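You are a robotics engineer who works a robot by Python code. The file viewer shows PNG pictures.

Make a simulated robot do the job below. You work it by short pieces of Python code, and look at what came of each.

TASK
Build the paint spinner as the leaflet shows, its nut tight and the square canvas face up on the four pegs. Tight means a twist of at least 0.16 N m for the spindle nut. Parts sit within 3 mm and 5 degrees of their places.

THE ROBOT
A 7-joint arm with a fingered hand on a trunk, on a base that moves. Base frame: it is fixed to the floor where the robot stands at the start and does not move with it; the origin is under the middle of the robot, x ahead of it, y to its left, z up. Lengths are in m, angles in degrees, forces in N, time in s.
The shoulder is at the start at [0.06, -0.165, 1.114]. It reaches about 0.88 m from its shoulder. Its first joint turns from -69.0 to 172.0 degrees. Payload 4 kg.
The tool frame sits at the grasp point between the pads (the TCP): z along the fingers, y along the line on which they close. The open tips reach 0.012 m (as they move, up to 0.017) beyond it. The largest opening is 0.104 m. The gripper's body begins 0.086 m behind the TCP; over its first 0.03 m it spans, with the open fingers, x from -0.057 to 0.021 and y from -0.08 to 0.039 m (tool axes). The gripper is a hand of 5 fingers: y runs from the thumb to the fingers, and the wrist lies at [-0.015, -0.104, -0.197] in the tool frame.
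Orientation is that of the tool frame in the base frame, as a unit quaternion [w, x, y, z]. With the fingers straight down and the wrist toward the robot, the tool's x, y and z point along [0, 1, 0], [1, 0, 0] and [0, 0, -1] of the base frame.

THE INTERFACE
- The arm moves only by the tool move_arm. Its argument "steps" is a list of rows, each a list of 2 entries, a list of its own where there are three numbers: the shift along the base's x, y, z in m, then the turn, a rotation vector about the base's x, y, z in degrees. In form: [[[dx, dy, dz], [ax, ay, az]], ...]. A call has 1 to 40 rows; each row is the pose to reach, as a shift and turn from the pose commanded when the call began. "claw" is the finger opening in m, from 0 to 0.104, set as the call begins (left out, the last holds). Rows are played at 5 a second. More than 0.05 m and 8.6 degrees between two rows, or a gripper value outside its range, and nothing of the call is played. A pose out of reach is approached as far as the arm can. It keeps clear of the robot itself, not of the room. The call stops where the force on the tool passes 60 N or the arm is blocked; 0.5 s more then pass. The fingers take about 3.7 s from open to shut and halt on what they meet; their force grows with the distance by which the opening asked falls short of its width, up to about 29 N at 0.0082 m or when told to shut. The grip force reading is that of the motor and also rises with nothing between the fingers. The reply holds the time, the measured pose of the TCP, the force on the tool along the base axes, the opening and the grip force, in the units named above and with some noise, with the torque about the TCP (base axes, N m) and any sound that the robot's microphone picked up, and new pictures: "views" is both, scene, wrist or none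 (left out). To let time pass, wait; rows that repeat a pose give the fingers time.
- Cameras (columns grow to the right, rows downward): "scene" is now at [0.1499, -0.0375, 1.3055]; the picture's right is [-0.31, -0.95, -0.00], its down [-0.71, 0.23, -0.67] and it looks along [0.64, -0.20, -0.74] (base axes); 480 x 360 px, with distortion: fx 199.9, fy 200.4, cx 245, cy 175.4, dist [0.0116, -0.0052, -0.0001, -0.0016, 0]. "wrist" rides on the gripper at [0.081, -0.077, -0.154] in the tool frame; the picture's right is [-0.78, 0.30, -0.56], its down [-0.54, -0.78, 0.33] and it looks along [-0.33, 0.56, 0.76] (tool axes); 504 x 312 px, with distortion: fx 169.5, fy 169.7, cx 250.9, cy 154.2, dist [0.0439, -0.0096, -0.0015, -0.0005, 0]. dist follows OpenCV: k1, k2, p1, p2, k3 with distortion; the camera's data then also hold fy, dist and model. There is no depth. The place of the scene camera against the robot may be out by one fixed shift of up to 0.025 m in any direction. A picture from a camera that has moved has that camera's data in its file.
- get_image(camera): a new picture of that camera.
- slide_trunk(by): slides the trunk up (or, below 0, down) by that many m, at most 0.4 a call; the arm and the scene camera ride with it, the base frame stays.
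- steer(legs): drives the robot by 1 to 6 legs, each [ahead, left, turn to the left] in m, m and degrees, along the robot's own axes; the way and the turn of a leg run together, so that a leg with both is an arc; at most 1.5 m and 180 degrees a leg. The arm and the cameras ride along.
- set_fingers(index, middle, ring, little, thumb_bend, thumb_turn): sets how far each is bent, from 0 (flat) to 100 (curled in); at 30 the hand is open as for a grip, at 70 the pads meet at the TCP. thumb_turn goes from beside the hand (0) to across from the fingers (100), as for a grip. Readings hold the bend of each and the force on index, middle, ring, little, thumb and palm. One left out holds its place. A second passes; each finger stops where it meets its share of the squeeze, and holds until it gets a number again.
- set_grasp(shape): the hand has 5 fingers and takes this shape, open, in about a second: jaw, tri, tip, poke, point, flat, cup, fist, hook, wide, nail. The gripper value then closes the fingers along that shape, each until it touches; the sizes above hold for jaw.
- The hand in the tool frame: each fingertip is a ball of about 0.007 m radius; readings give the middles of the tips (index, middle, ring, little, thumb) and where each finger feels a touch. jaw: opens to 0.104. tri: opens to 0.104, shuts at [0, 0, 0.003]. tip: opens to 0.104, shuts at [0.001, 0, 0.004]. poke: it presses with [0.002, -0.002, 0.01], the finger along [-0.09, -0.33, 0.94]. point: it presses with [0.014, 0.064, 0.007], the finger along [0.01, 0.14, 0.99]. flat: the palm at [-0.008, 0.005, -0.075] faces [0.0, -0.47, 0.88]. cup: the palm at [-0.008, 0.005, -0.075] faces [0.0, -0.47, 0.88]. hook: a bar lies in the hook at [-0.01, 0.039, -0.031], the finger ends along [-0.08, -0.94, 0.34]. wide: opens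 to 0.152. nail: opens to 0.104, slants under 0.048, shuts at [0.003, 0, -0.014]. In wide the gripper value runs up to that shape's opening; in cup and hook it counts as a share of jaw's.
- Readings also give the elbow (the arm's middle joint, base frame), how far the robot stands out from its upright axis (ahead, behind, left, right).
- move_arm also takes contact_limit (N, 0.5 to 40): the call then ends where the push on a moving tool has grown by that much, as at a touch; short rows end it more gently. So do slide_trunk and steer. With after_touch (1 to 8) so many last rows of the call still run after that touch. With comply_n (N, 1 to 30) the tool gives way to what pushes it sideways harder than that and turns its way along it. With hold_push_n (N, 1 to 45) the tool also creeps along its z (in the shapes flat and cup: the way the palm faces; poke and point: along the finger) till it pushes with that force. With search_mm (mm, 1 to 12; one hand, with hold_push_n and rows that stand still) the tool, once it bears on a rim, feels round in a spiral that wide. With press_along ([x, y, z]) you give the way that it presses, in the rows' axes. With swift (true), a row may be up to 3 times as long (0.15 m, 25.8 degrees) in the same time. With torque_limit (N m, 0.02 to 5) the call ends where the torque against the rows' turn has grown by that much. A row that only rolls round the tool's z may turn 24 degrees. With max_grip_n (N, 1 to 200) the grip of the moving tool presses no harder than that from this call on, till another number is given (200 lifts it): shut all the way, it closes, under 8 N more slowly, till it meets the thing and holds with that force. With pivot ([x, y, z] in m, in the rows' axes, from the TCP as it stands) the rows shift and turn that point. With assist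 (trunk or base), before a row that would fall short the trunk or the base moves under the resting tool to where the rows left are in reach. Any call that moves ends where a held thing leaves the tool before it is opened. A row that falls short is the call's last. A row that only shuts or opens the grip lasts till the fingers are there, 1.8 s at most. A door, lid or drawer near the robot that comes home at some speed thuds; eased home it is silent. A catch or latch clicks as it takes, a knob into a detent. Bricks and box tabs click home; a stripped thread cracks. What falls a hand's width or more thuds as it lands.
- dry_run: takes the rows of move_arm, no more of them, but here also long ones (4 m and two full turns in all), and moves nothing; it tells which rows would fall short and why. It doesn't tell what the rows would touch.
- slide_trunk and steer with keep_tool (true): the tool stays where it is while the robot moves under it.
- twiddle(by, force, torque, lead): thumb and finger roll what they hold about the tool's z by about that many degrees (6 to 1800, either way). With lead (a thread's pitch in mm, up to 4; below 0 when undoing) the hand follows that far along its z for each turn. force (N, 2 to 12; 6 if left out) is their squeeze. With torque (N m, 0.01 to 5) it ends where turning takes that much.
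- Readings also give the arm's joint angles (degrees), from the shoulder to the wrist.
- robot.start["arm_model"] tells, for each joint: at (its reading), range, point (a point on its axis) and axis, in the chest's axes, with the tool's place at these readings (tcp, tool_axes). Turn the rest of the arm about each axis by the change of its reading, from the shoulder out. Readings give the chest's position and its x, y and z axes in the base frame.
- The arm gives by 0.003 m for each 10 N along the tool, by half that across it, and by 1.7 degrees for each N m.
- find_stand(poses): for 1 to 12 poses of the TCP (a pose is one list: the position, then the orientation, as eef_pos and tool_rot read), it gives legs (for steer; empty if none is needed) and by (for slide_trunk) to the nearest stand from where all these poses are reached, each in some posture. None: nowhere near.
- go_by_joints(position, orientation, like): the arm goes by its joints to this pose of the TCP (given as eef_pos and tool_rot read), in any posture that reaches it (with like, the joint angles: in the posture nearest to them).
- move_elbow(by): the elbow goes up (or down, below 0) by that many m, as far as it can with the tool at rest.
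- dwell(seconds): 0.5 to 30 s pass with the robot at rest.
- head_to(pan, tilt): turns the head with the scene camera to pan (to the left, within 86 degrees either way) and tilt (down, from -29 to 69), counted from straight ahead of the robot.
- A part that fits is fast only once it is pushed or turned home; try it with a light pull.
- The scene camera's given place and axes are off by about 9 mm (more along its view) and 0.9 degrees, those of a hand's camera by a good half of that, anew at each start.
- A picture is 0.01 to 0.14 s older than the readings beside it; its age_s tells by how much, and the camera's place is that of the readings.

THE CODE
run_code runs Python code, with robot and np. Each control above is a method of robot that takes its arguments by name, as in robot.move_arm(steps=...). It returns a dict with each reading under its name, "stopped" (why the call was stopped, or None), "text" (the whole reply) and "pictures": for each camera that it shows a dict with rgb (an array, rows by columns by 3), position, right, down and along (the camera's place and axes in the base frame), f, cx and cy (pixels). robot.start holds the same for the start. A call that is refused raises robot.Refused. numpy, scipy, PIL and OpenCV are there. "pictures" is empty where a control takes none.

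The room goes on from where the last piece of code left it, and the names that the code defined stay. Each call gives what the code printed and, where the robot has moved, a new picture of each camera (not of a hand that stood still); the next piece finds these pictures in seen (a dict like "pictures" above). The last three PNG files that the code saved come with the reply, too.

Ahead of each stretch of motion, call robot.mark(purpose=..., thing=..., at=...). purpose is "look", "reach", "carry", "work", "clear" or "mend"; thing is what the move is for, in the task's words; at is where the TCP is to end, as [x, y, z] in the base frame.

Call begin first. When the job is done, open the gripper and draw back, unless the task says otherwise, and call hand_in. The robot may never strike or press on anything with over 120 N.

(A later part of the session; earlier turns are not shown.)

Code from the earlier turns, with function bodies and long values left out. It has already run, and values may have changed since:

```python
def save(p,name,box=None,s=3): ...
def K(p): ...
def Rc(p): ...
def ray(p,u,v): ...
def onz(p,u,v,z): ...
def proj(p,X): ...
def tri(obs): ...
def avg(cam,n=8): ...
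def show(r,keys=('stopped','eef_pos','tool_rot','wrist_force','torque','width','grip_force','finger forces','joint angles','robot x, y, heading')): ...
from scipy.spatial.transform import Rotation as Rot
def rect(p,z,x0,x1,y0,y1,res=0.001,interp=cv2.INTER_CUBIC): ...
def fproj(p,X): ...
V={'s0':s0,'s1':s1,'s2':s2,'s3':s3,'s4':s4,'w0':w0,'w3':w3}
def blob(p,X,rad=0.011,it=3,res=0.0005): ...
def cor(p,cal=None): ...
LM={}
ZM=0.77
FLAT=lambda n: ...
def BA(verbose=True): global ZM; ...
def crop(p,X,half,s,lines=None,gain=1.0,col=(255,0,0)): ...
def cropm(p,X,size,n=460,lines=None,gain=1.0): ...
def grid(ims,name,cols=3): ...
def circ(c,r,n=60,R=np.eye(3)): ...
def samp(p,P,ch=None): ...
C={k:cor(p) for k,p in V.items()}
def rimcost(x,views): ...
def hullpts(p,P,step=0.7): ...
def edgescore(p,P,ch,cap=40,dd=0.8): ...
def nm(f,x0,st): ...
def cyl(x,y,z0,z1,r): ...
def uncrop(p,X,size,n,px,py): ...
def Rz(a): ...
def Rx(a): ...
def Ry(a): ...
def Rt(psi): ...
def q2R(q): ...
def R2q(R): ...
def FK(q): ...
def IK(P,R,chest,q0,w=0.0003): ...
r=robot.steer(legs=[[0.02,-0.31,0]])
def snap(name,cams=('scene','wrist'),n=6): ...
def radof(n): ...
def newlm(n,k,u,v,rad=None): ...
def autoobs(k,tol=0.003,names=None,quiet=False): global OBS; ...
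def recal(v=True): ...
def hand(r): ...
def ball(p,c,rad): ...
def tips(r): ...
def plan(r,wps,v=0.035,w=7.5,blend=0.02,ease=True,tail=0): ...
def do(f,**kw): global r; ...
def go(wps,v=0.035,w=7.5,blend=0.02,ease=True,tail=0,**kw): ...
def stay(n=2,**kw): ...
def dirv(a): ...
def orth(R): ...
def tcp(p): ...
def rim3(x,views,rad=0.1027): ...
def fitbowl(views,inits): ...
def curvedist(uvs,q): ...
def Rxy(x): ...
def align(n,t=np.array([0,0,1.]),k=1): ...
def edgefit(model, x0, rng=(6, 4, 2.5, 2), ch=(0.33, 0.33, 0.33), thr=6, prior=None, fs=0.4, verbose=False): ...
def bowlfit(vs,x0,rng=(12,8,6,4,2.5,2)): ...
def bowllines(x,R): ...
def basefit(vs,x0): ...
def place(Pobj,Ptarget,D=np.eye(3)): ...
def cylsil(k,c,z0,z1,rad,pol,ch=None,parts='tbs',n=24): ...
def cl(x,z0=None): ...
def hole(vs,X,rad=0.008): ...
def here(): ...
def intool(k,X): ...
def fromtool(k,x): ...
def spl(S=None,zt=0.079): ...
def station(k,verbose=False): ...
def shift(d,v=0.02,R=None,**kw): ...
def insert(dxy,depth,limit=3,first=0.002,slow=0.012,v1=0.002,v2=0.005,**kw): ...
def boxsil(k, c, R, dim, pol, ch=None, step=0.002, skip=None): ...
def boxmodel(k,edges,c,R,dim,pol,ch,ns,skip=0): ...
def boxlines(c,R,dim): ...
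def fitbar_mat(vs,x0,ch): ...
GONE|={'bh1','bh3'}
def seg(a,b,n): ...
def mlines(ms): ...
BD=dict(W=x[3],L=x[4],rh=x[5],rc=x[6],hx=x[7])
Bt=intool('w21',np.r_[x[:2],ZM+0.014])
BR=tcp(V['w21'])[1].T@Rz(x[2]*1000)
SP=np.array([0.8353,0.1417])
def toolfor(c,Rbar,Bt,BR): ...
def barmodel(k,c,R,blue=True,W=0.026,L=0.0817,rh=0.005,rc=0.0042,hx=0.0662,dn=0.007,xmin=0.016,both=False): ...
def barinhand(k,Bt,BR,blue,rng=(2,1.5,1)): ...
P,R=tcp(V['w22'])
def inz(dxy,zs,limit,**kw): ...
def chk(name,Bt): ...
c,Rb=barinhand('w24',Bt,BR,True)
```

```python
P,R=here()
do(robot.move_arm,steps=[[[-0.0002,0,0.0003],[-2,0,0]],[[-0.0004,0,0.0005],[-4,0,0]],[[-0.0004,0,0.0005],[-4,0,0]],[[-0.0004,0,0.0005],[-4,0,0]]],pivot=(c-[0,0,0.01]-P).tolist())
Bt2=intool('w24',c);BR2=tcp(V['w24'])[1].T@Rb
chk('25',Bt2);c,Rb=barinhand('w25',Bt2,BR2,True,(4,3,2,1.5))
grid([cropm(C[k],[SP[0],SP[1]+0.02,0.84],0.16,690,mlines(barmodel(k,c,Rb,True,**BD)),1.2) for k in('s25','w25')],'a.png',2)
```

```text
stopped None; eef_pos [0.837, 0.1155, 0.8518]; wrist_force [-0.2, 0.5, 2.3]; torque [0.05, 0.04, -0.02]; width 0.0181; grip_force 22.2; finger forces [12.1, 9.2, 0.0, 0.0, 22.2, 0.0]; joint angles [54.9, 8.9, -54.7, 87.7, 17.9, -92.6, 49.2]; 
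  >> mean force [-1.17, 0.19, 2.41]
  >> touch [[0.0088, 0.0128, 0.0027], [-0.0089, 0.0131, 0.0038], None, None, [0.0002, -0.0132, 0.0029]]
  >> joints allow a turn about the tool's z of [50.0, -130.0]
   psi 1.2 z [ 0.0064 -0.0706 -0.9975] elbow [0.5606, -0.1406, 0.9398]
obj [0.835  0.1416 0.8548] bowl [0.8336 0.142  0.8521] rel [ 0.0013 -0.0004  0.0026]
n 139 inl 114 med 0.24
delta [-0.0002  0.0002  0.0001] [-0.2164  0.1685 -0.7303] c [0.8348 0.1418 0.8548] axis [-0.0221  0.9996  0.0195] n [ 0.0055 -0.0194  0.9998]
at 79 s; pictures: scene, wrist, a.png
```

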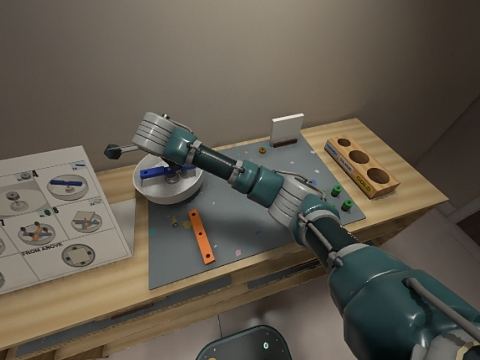

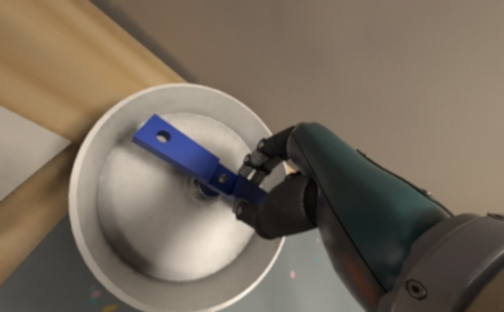

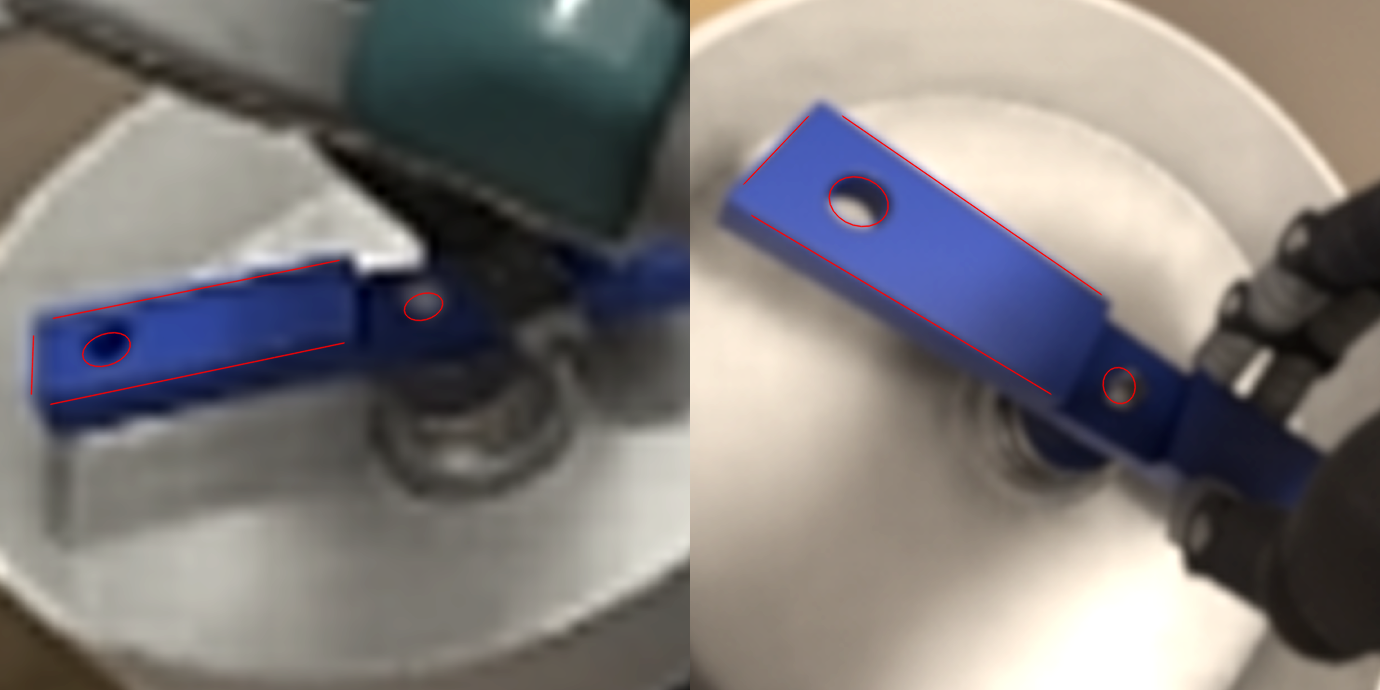

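```python
do(robot.move_arm,steps=[[[-0.0005,0,0],[0,0,0]],[[-0.001,0.0001,0],[0,0,0]],[[-0.001,0.0001,0],[0,0,0]]]+[[[-0.001,0.0001,-float(z)],[0,0,0]] for z in (0.001,0.002,0.004,0.006,0.008,0.010,0.012,0.014,0.015,0.015,0.015)],contact_limit=3)
chk('26',Bt2);c,Rb=barinhand('w26',Bt2,BR2,True,(4,3,2,1.5))
grid([cropm(C[k],[SP[0],SP[1]+0.02,0.84],0.16,690,None,1.2) for k in('s26','w26')],'a.png',2)
```

```text
stopped None; eef_pos [0.8353, 0.1149, 0.8353]; wrist_force [0.4, -0.3, 2.2]; torque [0.03, -0.05, 0.02]; width 0.0181; grip_force 22.1; finger forces [11.3, 11.0, 0.0, 0.0, 22.4, 0.0]; joint angles [53.5, 8.9, -55.4, 87.1, 16.7, -91.0, 49.7]; 
  >> mean force [0.19, -0.41, 1.0]
  >> touch [[0.0094, 0.013, 0.0033], [-0.0097, 0.0131, 0.0036], None, None, [-0.0004, -0.0132, 0.0035]]
  >> joints allow a turn about the tool's z of [70.0, -130.0]
   psi 1.2 z [ 0.0078 -0.072  -0.9974] elbow [0.5572, -0.1423, 0.9365]
obj [0.8355 0.1433 0.8372] bowl [0.8346 0.1428 0.85  ] rel [ 0.0008  0.0005 -0.0128]
n 123 inl 113 med 0.13
delta [-0.001  -0.0003 -0.    ] [-0.7493  0.1067 -0.0358] c [0.8345 0.143  0.8371] axis [-0.0338  0.9994  0.0089] n [ 0.0059 -0.0087  0.9999]
at 82 s; pictures: scene, wrist, a.png
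```

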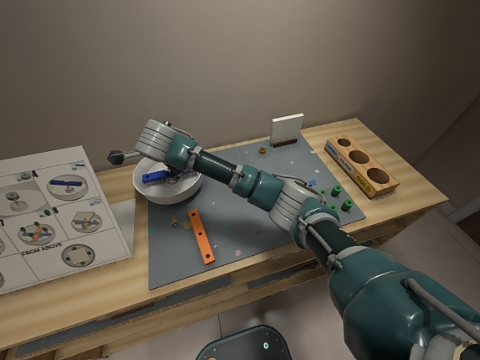

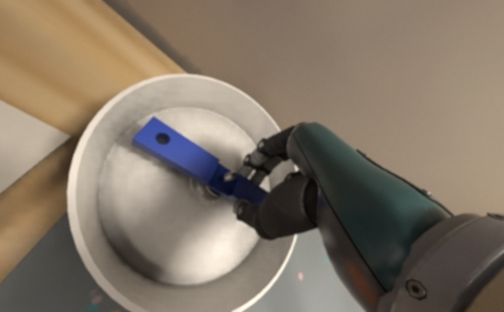

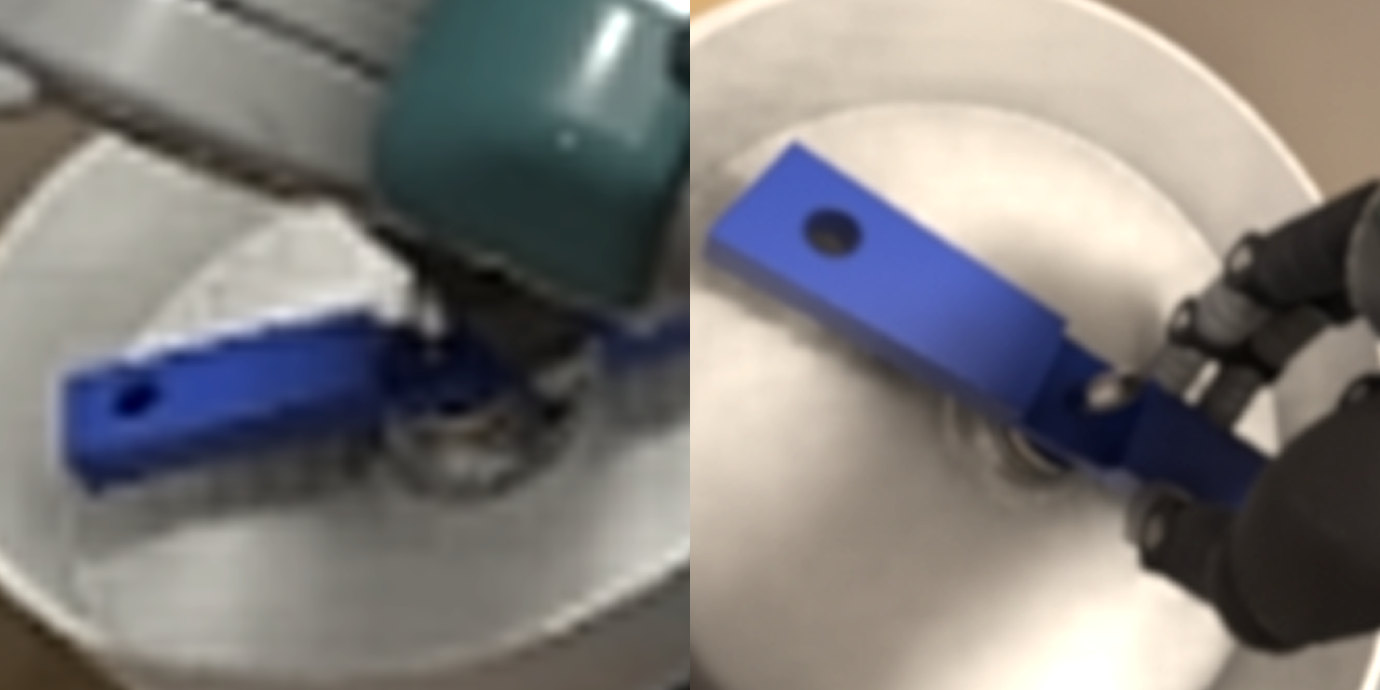

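```python
P,R=here()
robot.mark(purpose="clear",thing="blue bar",at=(P+[0,0,0.045]).tolist())
stay(1,claw=0.038)
d=LM['oh1']-LM['oh3'];ao=np.degrees(np.arctan2(d[1],d[0]));co=(LM['oh1']+LM['oh2']+LM['oh3'])/3;print(ao,co)
G=np.r_[co[:2],ZM+0.0105]+dirv(ao)*0.033
robot.mark(purpose="reach",thing="orange bar",at=G.tolist())
P,R=here()
wp=[(P+[0,0,0.045],None),(G+[0,0,0.095],Rt(ao+80)),(G+[0,0,0.028],Rt(ao+90))]
print(robot.dry_run(steps=plan(r,wp+[(G,None)]))['text'])
go(wp,v=0.025,tail=2)
snap('27')
x=edgefit(lambda x:barmodel('w27',np.r_[x[:2],ZM+0.014],Rz(x[2]*1000),False,**BD),[co[0],co[1],(ao+180)/1000],(3,2,1.5),verbose=True);print(x)
print(tcp(V['w27'])[0],G)
grid([cropm(C['s27'],[SP[0],SP[1],0.83],0.25,690,None,1.2),cropm(C['w27'],np.r_[co[:2],0.8],0.2,690,mlines(barmodel('w27',np.r_[x[:2],ZM+0.014],Rz(x[2]*1000),False,**BD)),1.0)],'a.png',2)
```

```text
stopped None; eef_pos [0.8349, 0.1161, 0.8354]; wrist_force [-0.3, -0.5, 0.3]; torque [0.02, -0.01, -0.01]; width 0.0358; grip_force 0.1; finger forces [0.0, 0.0, 0.0, 0.0, 0.0, 0.1]; joint angles [53.5, 8.9, -55.4, 87.1, 16.7, -91.0, 49.7]; 
  >> mean force [0.18, -0.41, 0.61]
  >> joints allow a turn about the tool's z of [70.0, -130.0]
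   psi 1.2 z [ 0.005  -0.0749 -0.9972] elbow [0.5572, -0.1423, 0.9365]
9.333025644337289 [0.6288 0.0836 0.7879]
every row is in reach
fingertips at the last pose, as now bent (base frame): [[0.648, 0.112, 0.78], [0.666, 0.116, 0.78], [0.687, 0.086, 0.84], [0.699, 0.086, 0.847], [0.666, 0.061, 0.781]]
stopped None; eef_pos [0.6612, 0.0891, 0.8135]; wrist_force [0.0, 0.0, -0.2]; torque [-0.02, 0.01, 0.02]; width 0.0358; grip_force 0.1; finger forces [0.0, 0.1, 0.0, 0.0, 0.0, 0.0]; joint angles [45.5, 29.2, -51.7, 104.1, 79.5, -80.9, -41.9]; 
  >> mean force [0.25, 0.06, -0.19]
  >> joints allow a turn about the tool's z of [110.0, -150.0]
   psi 99.4 z [-0.002  -0.0002 -1.    ] elbow [0.5032, -0.2526, 0.9222]
n 120 inl 101 med 0.31
[0.6289 0.0838 0.1894]
[0.6606 0.0885 0.8154] [0.6614 0.089  0.7843]
at 88 s; pictures: scene, wrist, a.png
```

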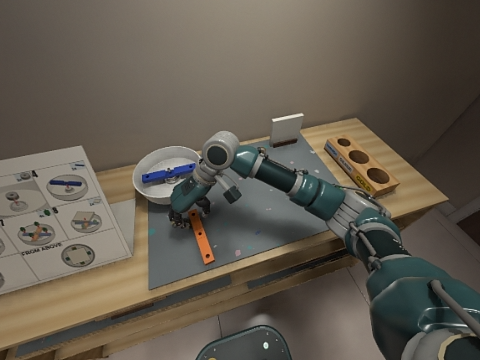

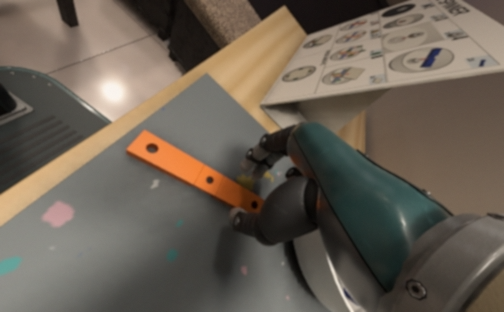

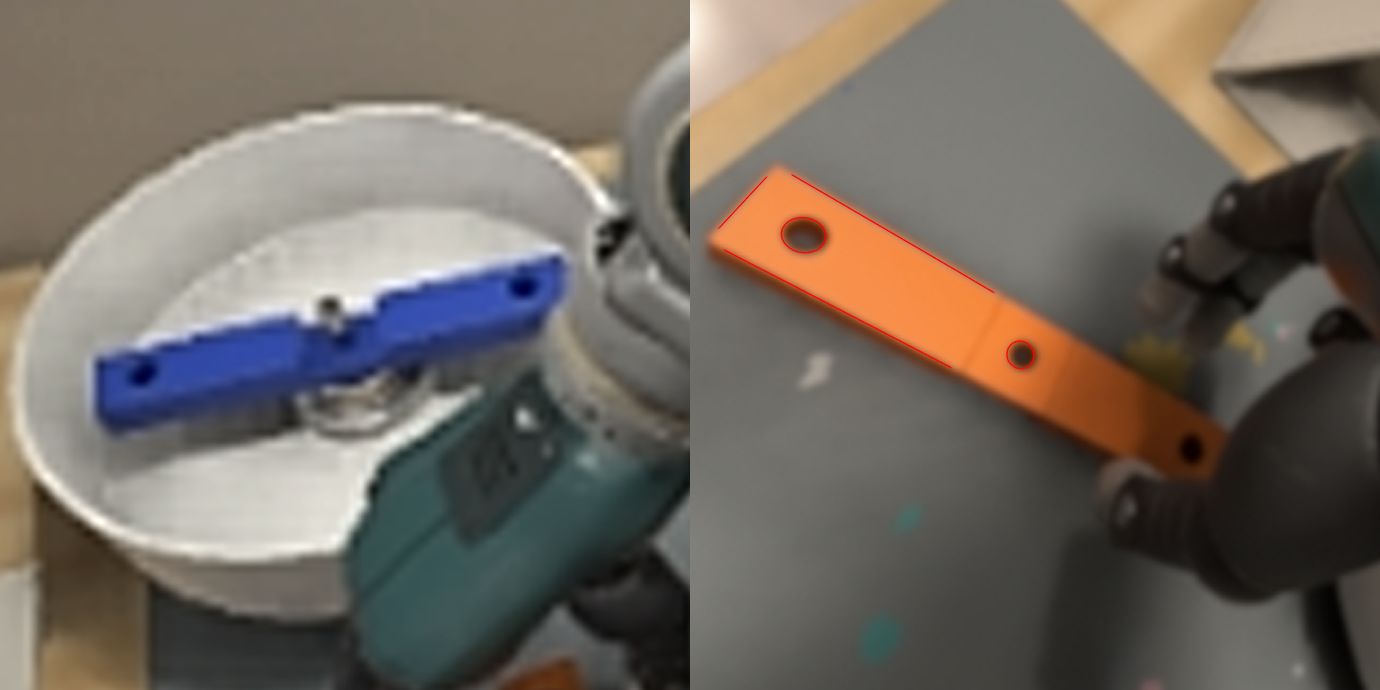

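```python
autoobs('w27');GONE|={'oh1','oh2','oh3'}
shift([0.0003,0.0003,-0.0295],v=0.012)
stay(2,claw=0.0,max_grip_n=28);print(r['fingertips'])
snap('28');print(tcp(V['w28'])[0])
x=edgefit(lambda x:barmodel('w28',np.r_[x[:2],ZM+0.014],Rz(x[2]*1000),False,**BD),x,(3,2,1.5),verbose=True);print(x)
grid([cropm(C['s28'],[0.7,0.1,0.8],0.25,690,None,1.2),cropm(C['w28'],np.r_[co[:2],0.79],0.2,690,mlines(barmodel('w28',np.r_[x[:2],ZM+0.014],Rz(x[2]*1000),False,**BD)),1.0)],'a.png',2)
```

```text
w27 ['oh1', 'oh3', 'teal2', 'teal3']
stopped None; eef_pos [0.6614, 0.089, 0.7849]; wrist_force [-0.3, -0.2, -0.7]; torque [0.01, 0.01, 0.02]; width 0.0358; grip_force 0.1; finger forces [0.0, 0.1, 0.0, 0.0, 0.0, 0.0]; joint angles [43.1, 29.0, -53.0, 101.9, 77.7, -78.4, -44.7]; 
  >> joints allow a turn about the tool's z of [140.0, -150.0]
   psi 99.3 z [-0.0022  0.0018 -1.    ] elbow [0.498, -0.2499, 0.9133]
stopped None; eef_pos [0.6615, 0.0892, 0.7844]; wrist_force [-0.3, -0.3, 0.5]; torque [0.01, 0.03, 0.01]; width 0.0181; grip_force 28.6; finger forces [12.9, 13.2, 0.0, 0.0, 26.1, 0.0]; joint angles [43.1, 28.9, -53.0, 101.8, 77.7, -78.4, -44.8]; 
  >> mean force [-0.01, 0.26, -0.16]
  >> touch [[0.0101, 0.0127, 0.0045], [-0.009, 0.0134, 0.0038], None, None, [-0.0007, -0.0126, 0.0026]]
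  >> joints allow a turn about the tool's z of [140.0, -150.0]
   psi 99.3 z [-0.0022  0.0018 -1.    ] elbow [0.498, -0.2499, 0.9133]
[[0.0095, 0.0168, 0.0042], [-0.0088, 0.0172, 0.0036], [-0.0252, -0.007, -0.063], [-0.0359, -0.0074, -0.0684], [0.0005, -0.0182, 0.0032]]
[0.6615 0.0902 0.7847]
n 120 inl 96 med 0.25
[0.6294 0.0839 0.1895]
at 92 s; pictures: scene, wrist, a.png
```

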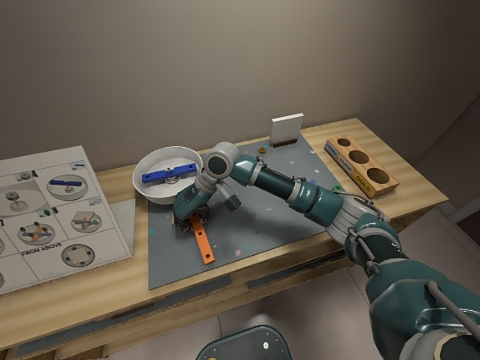

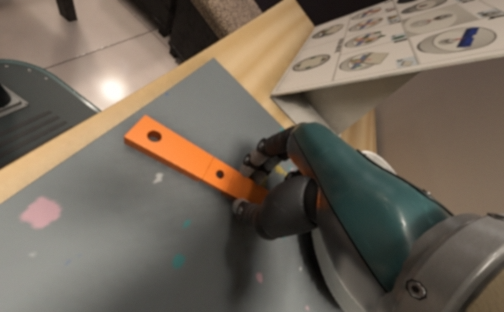

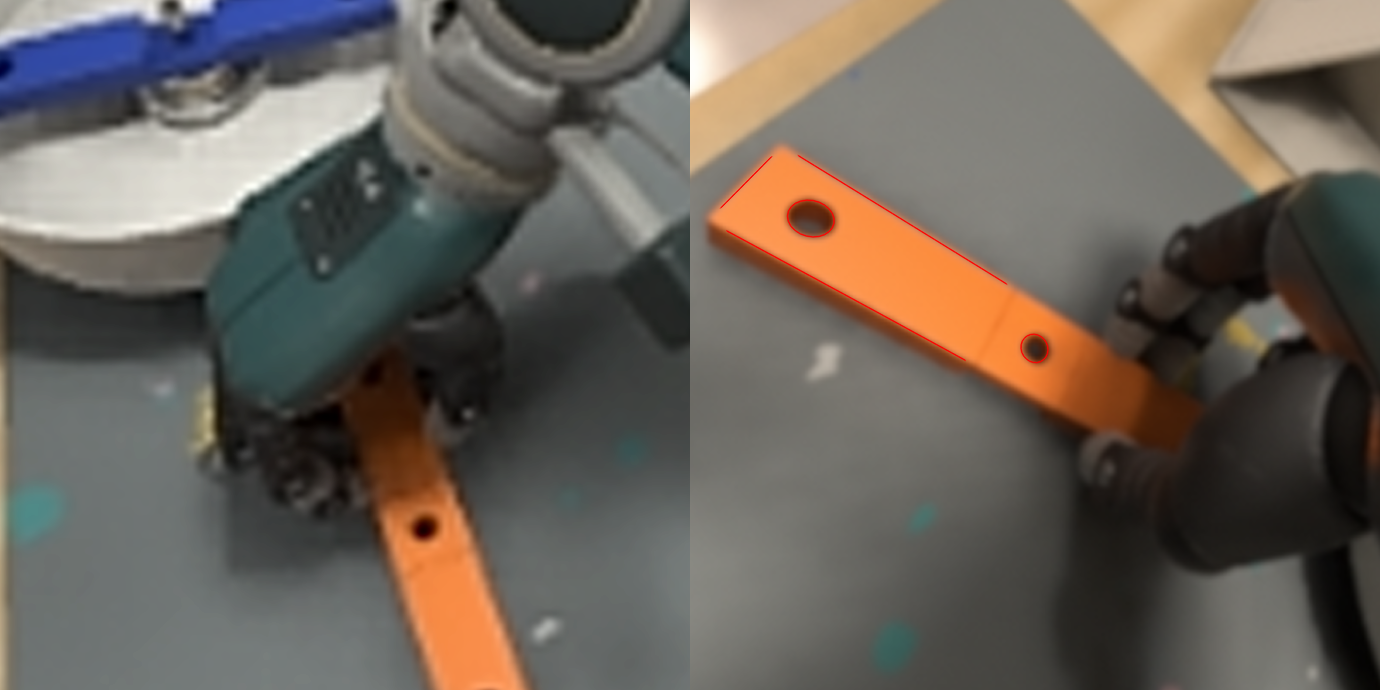

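```python
Ot=intool('w28',np.r_[x[:2],ZM+0.014]);OR=tcp(V['w28'])[1].T@Rz(x[2]*1000);print(Ot)
ZB=0.838
def blueholes(k,ang=91.8,c=None):
    c=np.r_[SP,ZB] if c is None else c
    hs=[blob(C[k],c+s*0.0662*dirv(ang),0.009,5,0.00025)[3] for s in(1,-1)];d=hs[0]-hs[1]
    return (hs[0]+hs[1])/2,np.degrees(np.arctan2(d[1],d[0])),np.linalg.norm(d)/2
print(blueholes('s27'),blueholes('s28'))
aB=(blueholes('s27')[1]+blueholes('s28')[1])/2
Pf,Rf=toolfor([SP[0],SP[1],ZB],Rz(aB+90),Ot,OR)
robot.mark(purpose="carry",thing="orange bar",at=Pf.tolist())
wp=[(P+[-0.003,0,0.105],None) for P in [hand(r)[0]]]+[(Pf+[-0.03,0,0.052],Rf),(Pf+[0,0,0.036],Rf)]
print(robot.dry_run(steps=plan(r,wp+[(Pf,None)]))['text'])
go(wp,v=0.025,tail=2)
chk('29',Ot);c,Rb=barinhand('w29',Ot,OR,False)
print(blueholes('w29'),blueholes('s29'))
grid([cropm(C[k],[SP[0],SP[1],0.85],0.22,690,mlines(barmodel(k,c,Rb,False,**BD)),1.2) for k in('s29','w29')],'a.png',2)
```

```text
[ 0.0327 -0.0009 -0.003 ]
(array([0.8362, 0.1421, 0.838 ]), np.float64(91.62601559318941), np.float64(0.06609925561934414)) (array([0.8361, 0.142 , 0.838 ]), np.float64(91.64990101174428), np.float64(0.06610311058802108))
every row is in reach
fingertips at the last pose, as now bent (base frame): [[0.859, 0.16, 0.829], [0.877, 0.16, 0.829], [0.893, 0.137, 0.895], [0.904, 0.137, 0.901], [0.869, 0.125, 0.83]]
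stopped None; eef_pos [0.87, 0.1407, 0.8709]; wrist_force [0.4, -0.3, 0.1]; torque [0.0, -0.01, 0.01]; width 0.0171; grip_force 28.2; finger forces [13.5, 13.4, 0.1, 0.0, 26.8, 0.1]; joint angles [70.2, 3.6, -49.8, 45.6, 80.3, -82.1, -60.7]; 
  >> mean force [0.04, 0.03, -0.76]
  >> touch [[0.0089, 0.0128, 0.0041], [-0.0091, 0.0133, 0.0034], None, None, [-0.0002, -0.0129, 0.0026]]
  >> joints allow a turn about the tool's z of [170.0, -20.0]
   psi 91.7 z [ 0.  0. -1.] elbow [0.6021, -0.1049, 1.0228]
obj [0.836  0.1409 0.8732] bowl [0.8357 0.143  0.8506] rel [ 0.0002 -0.0022  0.0225]
n 146 inl 145 med 0.25
delta [ 0.0002 -0.0002 -0.0001] [-0.2413 -1.249   0.1454] c [0.8361 0.1407 0.8731] axis [-0.9991 -0.0332 -0.0244] n [-0.0247  0.0073  0.9997]
(array([0.8352, 0.1435, 0.838 ]), np.float64(91.88449057987232), np.float64(0.06735913084980837)) (array([0.8361, 0.1424, 0.838 ]), np.float64(91.55050196305508), np.float64(0.06609852617595892))
at 96 s; pictures: scene, wrist, a.png
```

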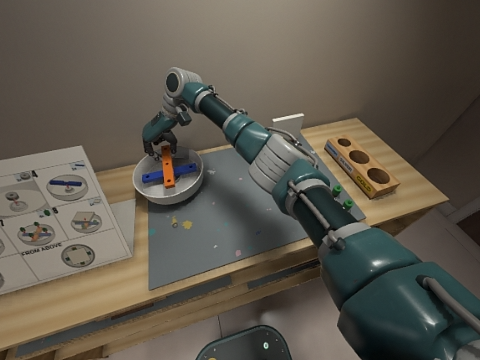

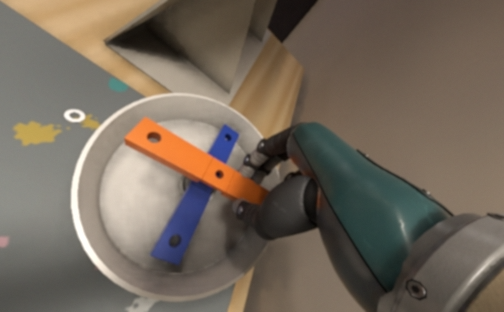

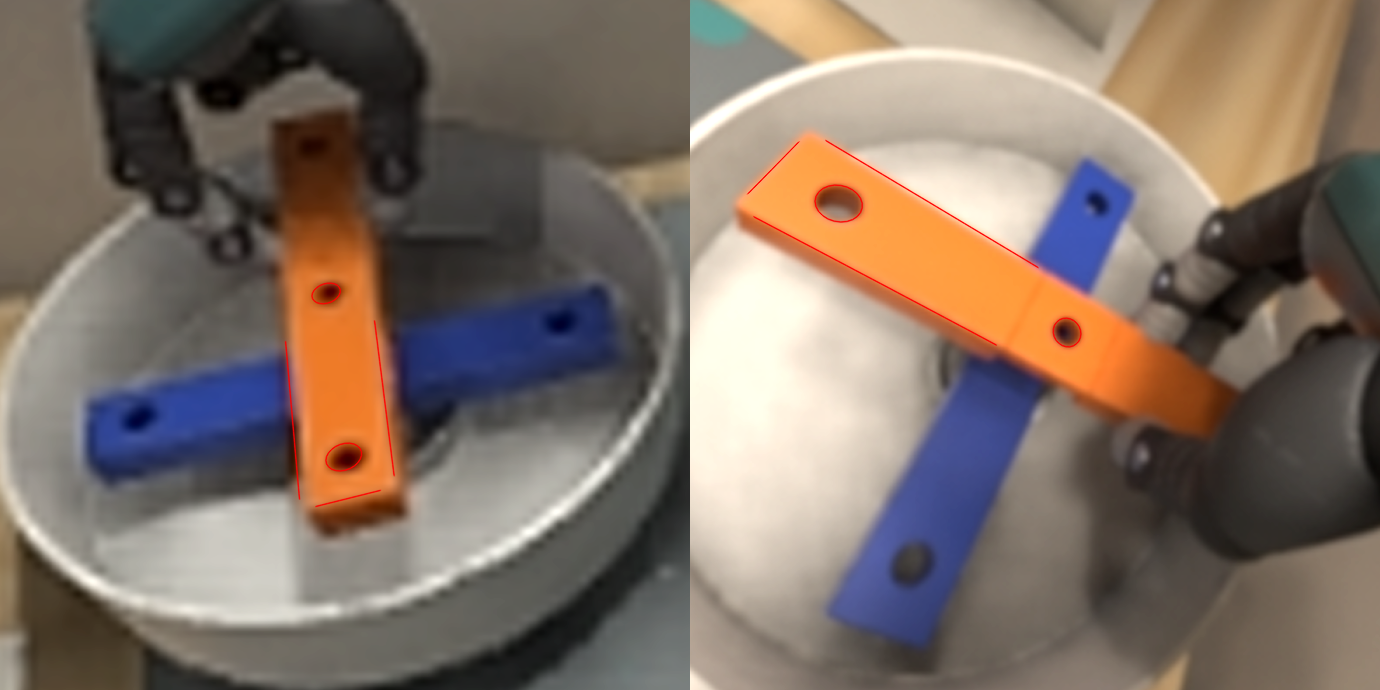

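```python
def fitcross(k,blue,ang,z=None,xmin=0.03):
    x=edgefit(lambda x:barmodel(k,x[:3],Rz(x[3]*1000),blue,rc=0,xmin=xmin,both=True),[SP[0],SP[1],ZB,ang/1000],(3,2,1.5),verbose=True);return x
print(fitcross('w29',True,91.7))
inz([-0.0006,0.0022],np.r_[0.003,0.006,0.009,0.011],4)
chk('30',Ot);print(blueholes('w30'))
print(blob(C['s30'],fromtool('w30',Ot),0.008,5,0.00025)[3],blueholes('s30'))
```

```text
n 192 inl 182 med 0.13
[0.8342 0.1424 0.8407 0.0917]
stopped None; eef_pos [0.8673, 0.1455, 0.8579]; wrist_force [-0.4, -0.2, -0.1]; torque [0.0, 0.01, 0.0]; width 0.0169; grip_force 28.4; finger forces [14.1, 13.4, 0.0, 0.1, 27.5, 0.1]; joint angles [69.2, 3.2, -50.0, 45.4, 79.8, -81.2, -61.1]; 
  >> touch [[0.0098, 0.0126, 0.004], [-0.0091, 0.0134, 0.0042], None, None, [-0.0001, -0.0125, 0.0033]]
  >> joints allow a turn about the tool's z of [170.0, -10.0]
   psi 91.8 z [ 0.  0. -1.] elbow [0.5997, -0.1074, 1.0185]
obj [0.8344 0.1437 0.862 ] bowl [0.8363 0.1419 0.8511] rel [-0.0019  0.0019  0.0109]
(array([0.8355, 0.1424, 0.838 ]), np.float64(91.76867124731444), np.float64(0.06728771369615522))
[0.8339 0.1427 0.862 ] (array([0.8362, 0.1422, 0.838 ]), np.float64(91.63065945735026), np.float64(0.06616939834060383))
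at 97 s; pictures: scene, wrist
```

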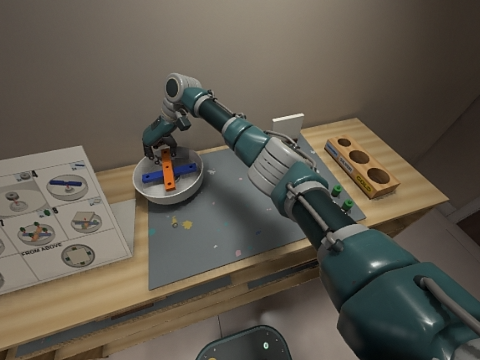

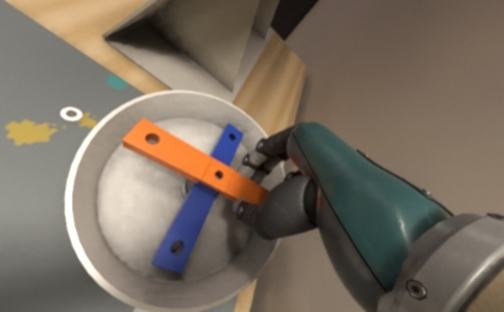

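```python
inz([0.0013,-0.0015],np.r_[0.0003,0.001,np.arange(0.002,0.0261,0.0015),0.026,0.026],3.5)
chk('31',Ot);c,Rb=barinhand('w31',Ot,OR,False,(3,2,1.5));print(blueholes('w31'))
grid([cropm(C[k],[SP[0],SP[1],0.84],0.2,690,None,1.1) for k in('s31','w31')],'a.png',2)
```

```text
stopped stopped in row 16: the force on the tool changed by as much as was asked; the commanded pose now lies on the row's line, as far along as the tool got; eef_pos [0.8673, 0.1437, 0.8421]; wrist_force [0.1, 0.0, 0.6]; torque [0.01, 0.04, 0.01]; width 0.0173; grip_force 27.9; finger forces [15.0, 12.8, 0.0, 0.0, 27.8, 0.0]; joint angles [68.0, 2.9, -50.0, 44.1, 79.3, -80.1, -62.8]; 
  >> touch [[0.009, 0.0133, 0.0044], [-0.007, 0.0127, 0.0038], None, None, [-0.0001, -0.0122, 0.0034]]
  >> joints allow a turn about the tool's z of [170.0, -10.0]
  >> stopped in row 16 the force on the tool changed by as much as was asked; the commanded pose now lies on the row's line, as far along as the tool got
   psi 91.8 z [ 0.  0. -1.] elbow [0.5979, -0.1041, 1.0125]
obj [0.8346 0.1415 0.8453] bowl [0.8363 0.1412 0.8516] rel [-0.0017  0.0003 -0.0062]
n 146 inl 135 med 0.13
delta [0.0004 0.0004 0.0001] [-0.3712  4.101   0.6005] c [0.835  0.1419 0.8455] axis [-0.9967 -0.0423  0.0699] n [0.0696 0.0098 0.9975]
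(array([0.8356, 0.142 , 0.838 ]), np.float64(92.51196970042476), np.float64(0.06749665223991373))
at 100 s; pictures: scene, wrist, a.png
```

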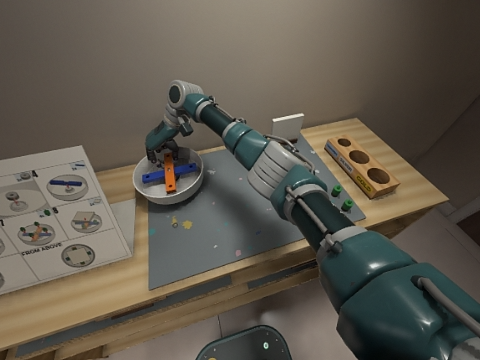

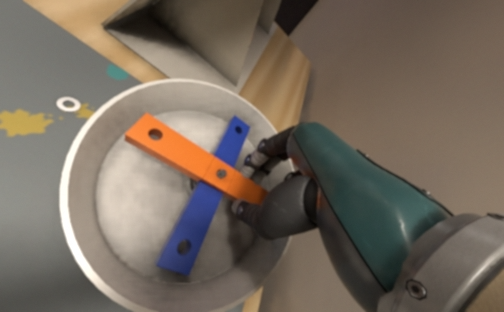

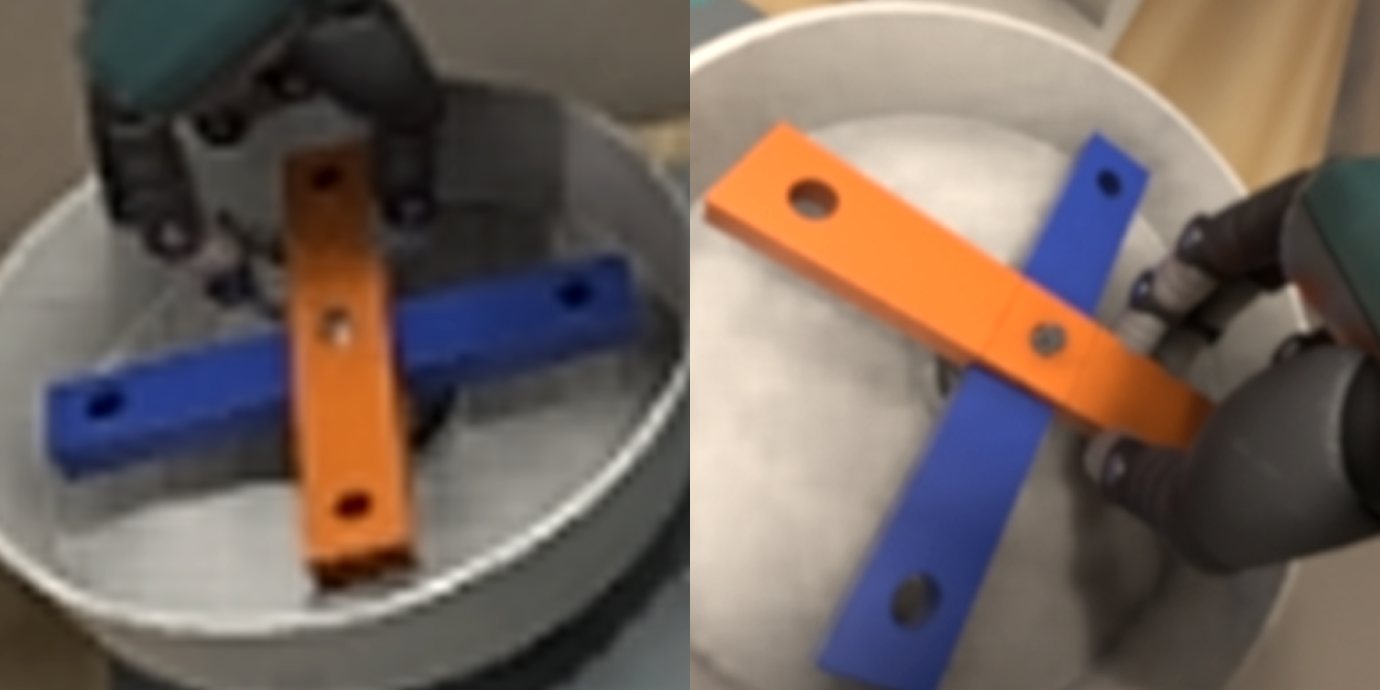

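```python
P,R=here()
Ot2=intool('w31',c);OR2=tcp(V['w31'])[1].T@Rb
rows=[[[0.0002,0,0.0002],[0,-2,0.1]],[[0.0005,0,0.0002],[0,-4,0.1]]]+[[[0.0005,-0.0002,-float(z)],[0,-4,0.1]] for z in (0.0005,0.0015,0.0025,0.0035,0.005,0.0065,0.008,0.0085,0.0085,0.0085)]
do(robot.move_arm,steps=rows,pivot=(c-[0,0,0.007]-P).tolist(),contact_limit=3.5)
chk('32',Ot2);c,Rb=barinhand('w32',Ot2,OR2,False,(3,2,1.5));print(blueholes('w32'),fitcross('w32',True,92))
grid([cropm(C[k],[SP[0],SP[1],0.84],0.2,690,None,1.1) for k in('s32','w32')],'a.png',2)
```

```text
stopped None; eef_pos [0.8693, 0.1426, 0.8357]; wrist_force [0.0, -0.8, 1.0]; torque [0.01, 0.05, 0.0]; width 0.0173; grip_force 28.3; finger forces [15.1, 12.6, 0.0, 0.0, 27.6, 0.0]; joint angles [65.7, 5.1, -50.4, 50.1, 77.3, -77.2, -61.9]; 
  >> mean force [0.37, -0.15, 0.77]
  >> touch [[0.0085, 0.0127, 0.0035], [-0.0084, 0.0132, 0.0043], None, None, [-0.0004, -0.0127, 0.0035]]
  >> joints allow a turn about the tool's z of [170.0, -20.0]
   psi 91.8 z [ 0.072   0.0012 -0.9974] elbow [0.5931, -0.1151, 0.9993]
obj [0.8364 0.1422 0.8371] bowl [0.8368 0.1423 0.8514] rel [-0.0004 -0.0001 -0.0143]
n 143 inl 124 med 0.13
delta [-0.0002  0.0005  0.0001] [-0.2005  2.6216  0.0775] c [0.8362 0.1427 0.8372] axis [-0.998  -0.0443  0.0451] n [0.0446 0.012  0.9989]
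n 192 inl 167 med 0.25
(array([0.8369, 0.1428, 0.838 ]), np.float64(91.09859715585817), np.float64(0.06760637980394019)) [0.8358 0.1412 0.8411 0.0913]
at 103 s; pictures: scene, wrist, a.png
```

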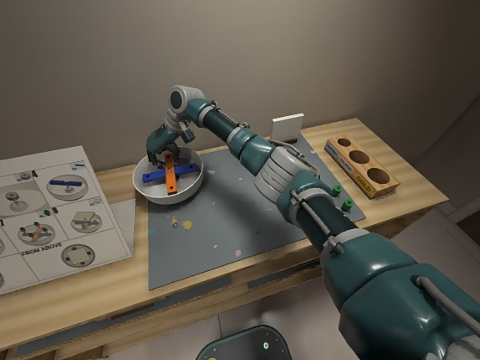

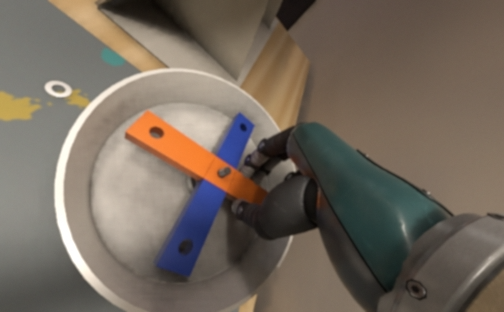

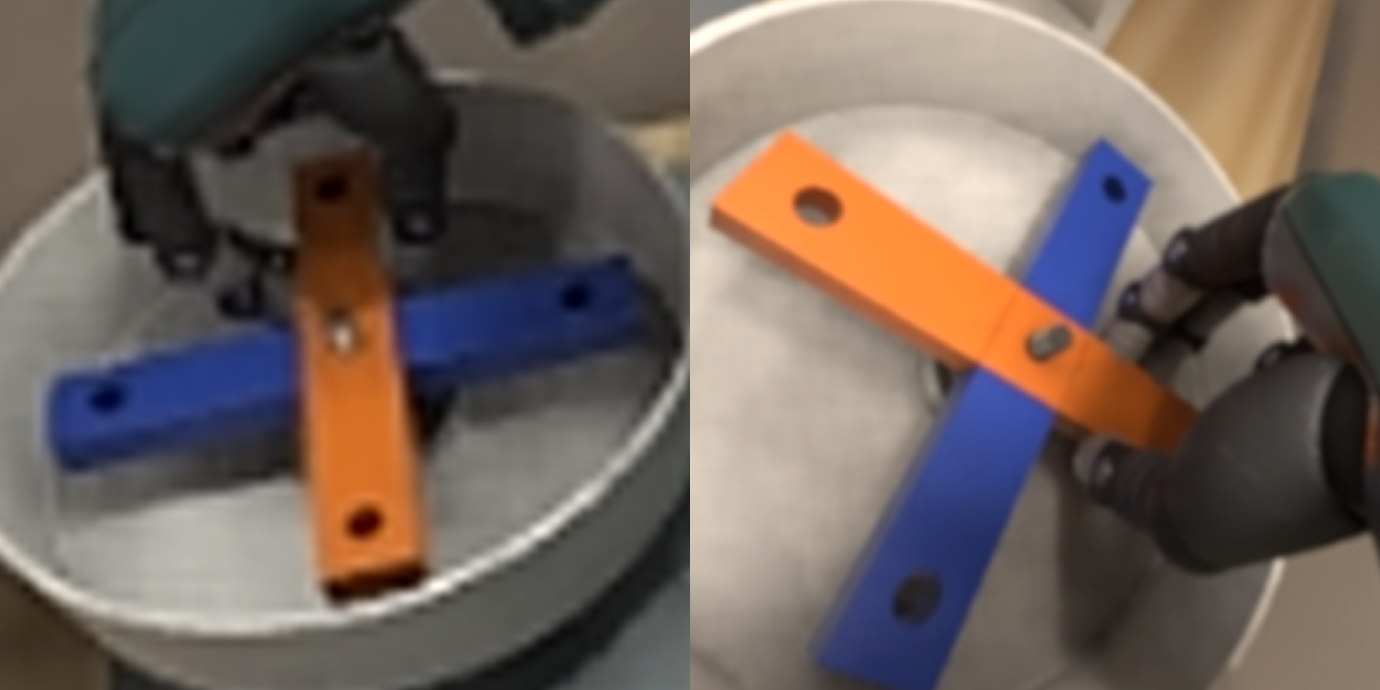

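```python
P,R=here()
robot.mark(purpose="clear",thing="orange bar",at=(P+[-0.02,0,0.06]).tolist())
stay(1,claw=0.038)
go([(P+[0,0,0.035],None),(P+[-0.02,0,0.06],Rt(85))],v=0.02)
do(robot.set_grasp,shape='nail');print(r['fingertips'])
snap('33')
for k in('s33','w33'):
    print(k,station(k),blueholes(k,91.5),blueholes(k,182))
for k in('w15','w16','w19','w29','w30','w33'):
    X=np.array([0.683,0.153,ZM+0.002])
    print(k,edgefit(lambda x:[(k,circ([x[0],x[1],X[2]],x[2],30),np.array([[x[0],x[1],X[2]]]),1,(0,0,1)),(k,circ([x[0],x[1],X[2]],x[3],30),np.array([[x[0],x[1],X[2]]]),-1,(0,0,1))],[0.683,0.153,0.009,0.0045],(3,2,1.5),verbose=True))
print(tri([(C['s3'],1119/3,313/3),(C['s2'],1170/3,515/3),(C['s4'],246/3,338/3),(C['s1'],150+1082/10,85+217/10)]))
print(tri([(C['s3'],1028/3,770/3),(C['s2'],1043/3,857/3),(C['s4'],487/3,766/3),(C['s1'],150+920/10,85+1040/10)]))
grid([cropm(C[k],[SP[0],SP[1],0.84],0.2,690,None,1.1) for k in('s33','w33')],'a.png',2)
grid([cropm(C[k],[0.683,0.153,ZM],0.05,460,None,1.1) for k in('s5','w11','w19')],'b.png',3)
```

```text
stopped None; eef_pos [0.8693, 0.1425, 0.8353]; wrist_force [-0.4, 0.6, -0.4]; torque [-0.01, -0.01, -0.04]; width 0.0383; grip_force 0.1; finger forces [0.0, 0.0, 0.0, 0.1, 0.0, 0.1]; joint angles [65.6, 5.1, -50.4, 50.2, 77.2, -77.2, -61.9]; 
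  >> mean force [-0.12, 0.22, -0.08]
  >> joints allow a turn about the tool's z of [170.0, -20.0]
   psi 91.8 z [ 0.072   0.0012 -0.9974] elbow [0.5931, -0.1151, 0.9993]
stopped None; eef_pos [0.8461, 0.1448, 0.8977]; wrist_force [0.1, -0.2, -0.4]; torque [0.02, 0.02, -0.04]; width 0.0383; grip_force 0.0; finger forces [0.0, 0.1, 0.1, 0.0, 0.0, 0.0]; joint angles [67.4, 7.9, -48.6, 60.7, 76.8, -82.2, -45.4]; 
  >> joints allow a turn about the tool's z of [170.0, -30.0]
   psi 85.2 z [-0.0018  0.0041 -1.    ] elbow [0.5965, -0.1334, 1.0111]
stopped None; eef_pos [0.8461, 0.1446, 0.8975]; wrist_force [1.3, 0.0, 0.1]; torque [-0.01, 0.01, -0.01]; width 0.1007; grip_force 0.1; finger forces [0.0, 0.0, 0.1, 0.0, 0.0, 0.0]; joint angles [67.4, 7.9, -48.6, 60.7, 76.8, -82.2, -45.5]; 
   psi 85.2 z [-0.0018  0.0041 -1.    ] elbow [0.5971, -0.1351, 1.005]
[[0.0003, 0.0565, 0.0029], [-0.0095, -0.004, -0.0433], [-0.0245, -0.0062, -0.0542], [-0.037, -0.0075, -0.0627], [0.0005, -0.0594, 0.0025]]
s33 [0.8337 0.141  0.8524] (array([0.8374, 0.1413, 0.838 ]), np.float64(90.76592165835517), np.float64(0.06620528927358456)) (array([0.8372, 0.1412, 0.838 ]), np.float64(-178.484167111313), np.float64(0.0663745555742317))
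w33 [0.8363 0.1417 0.8507] (array([0.8367, 0.1411, 0.838 ]), np.float64(91.13033133138073), np.float64(0.0669477153179731)) (array([0.8386, 0.1402, 0.838 ]), np.float64(-179.2190686722719), np.float64(0.06854720235426937))
n 60 inl 60 med 0.11
w15 [0.6818 0.1497 0.0083 0.0038]
n 60 inl 60 med 0.02
w16 [0.6816 0.1513 0.0083 0.0039]
n 60 inl 60 med 0.11
w19 [0.6817 0.1513 0.0082 0.0041]
n 60 inl 60 med 0.01
w29 [0.6812 0.1529 0.0082 0.0039]
n 60 inl 60 med 0.01
w30 [0.6815 0.1518 0.0082 0.0039]
n 60 inl 60 med 0.12
w33 [0.6819 0.1516 0.0083 0.0037]
(array([0.7774, 0.2675, 1.0281]), [array([-0.6,  0.3]), array([ 0.3, -0.1]), array([ 0.7, -0.2]), array([-0.2, -0. ])])
(array([0.6271, 0.2651, 0.7676]), [array([-0.3,  0.4]), array([-1.1,  0.5]), array([ 0.5, -2.1]), array([-0.1, -0. ])])
at 107 s; pictures: scene, wrist, a.png, b.png
```

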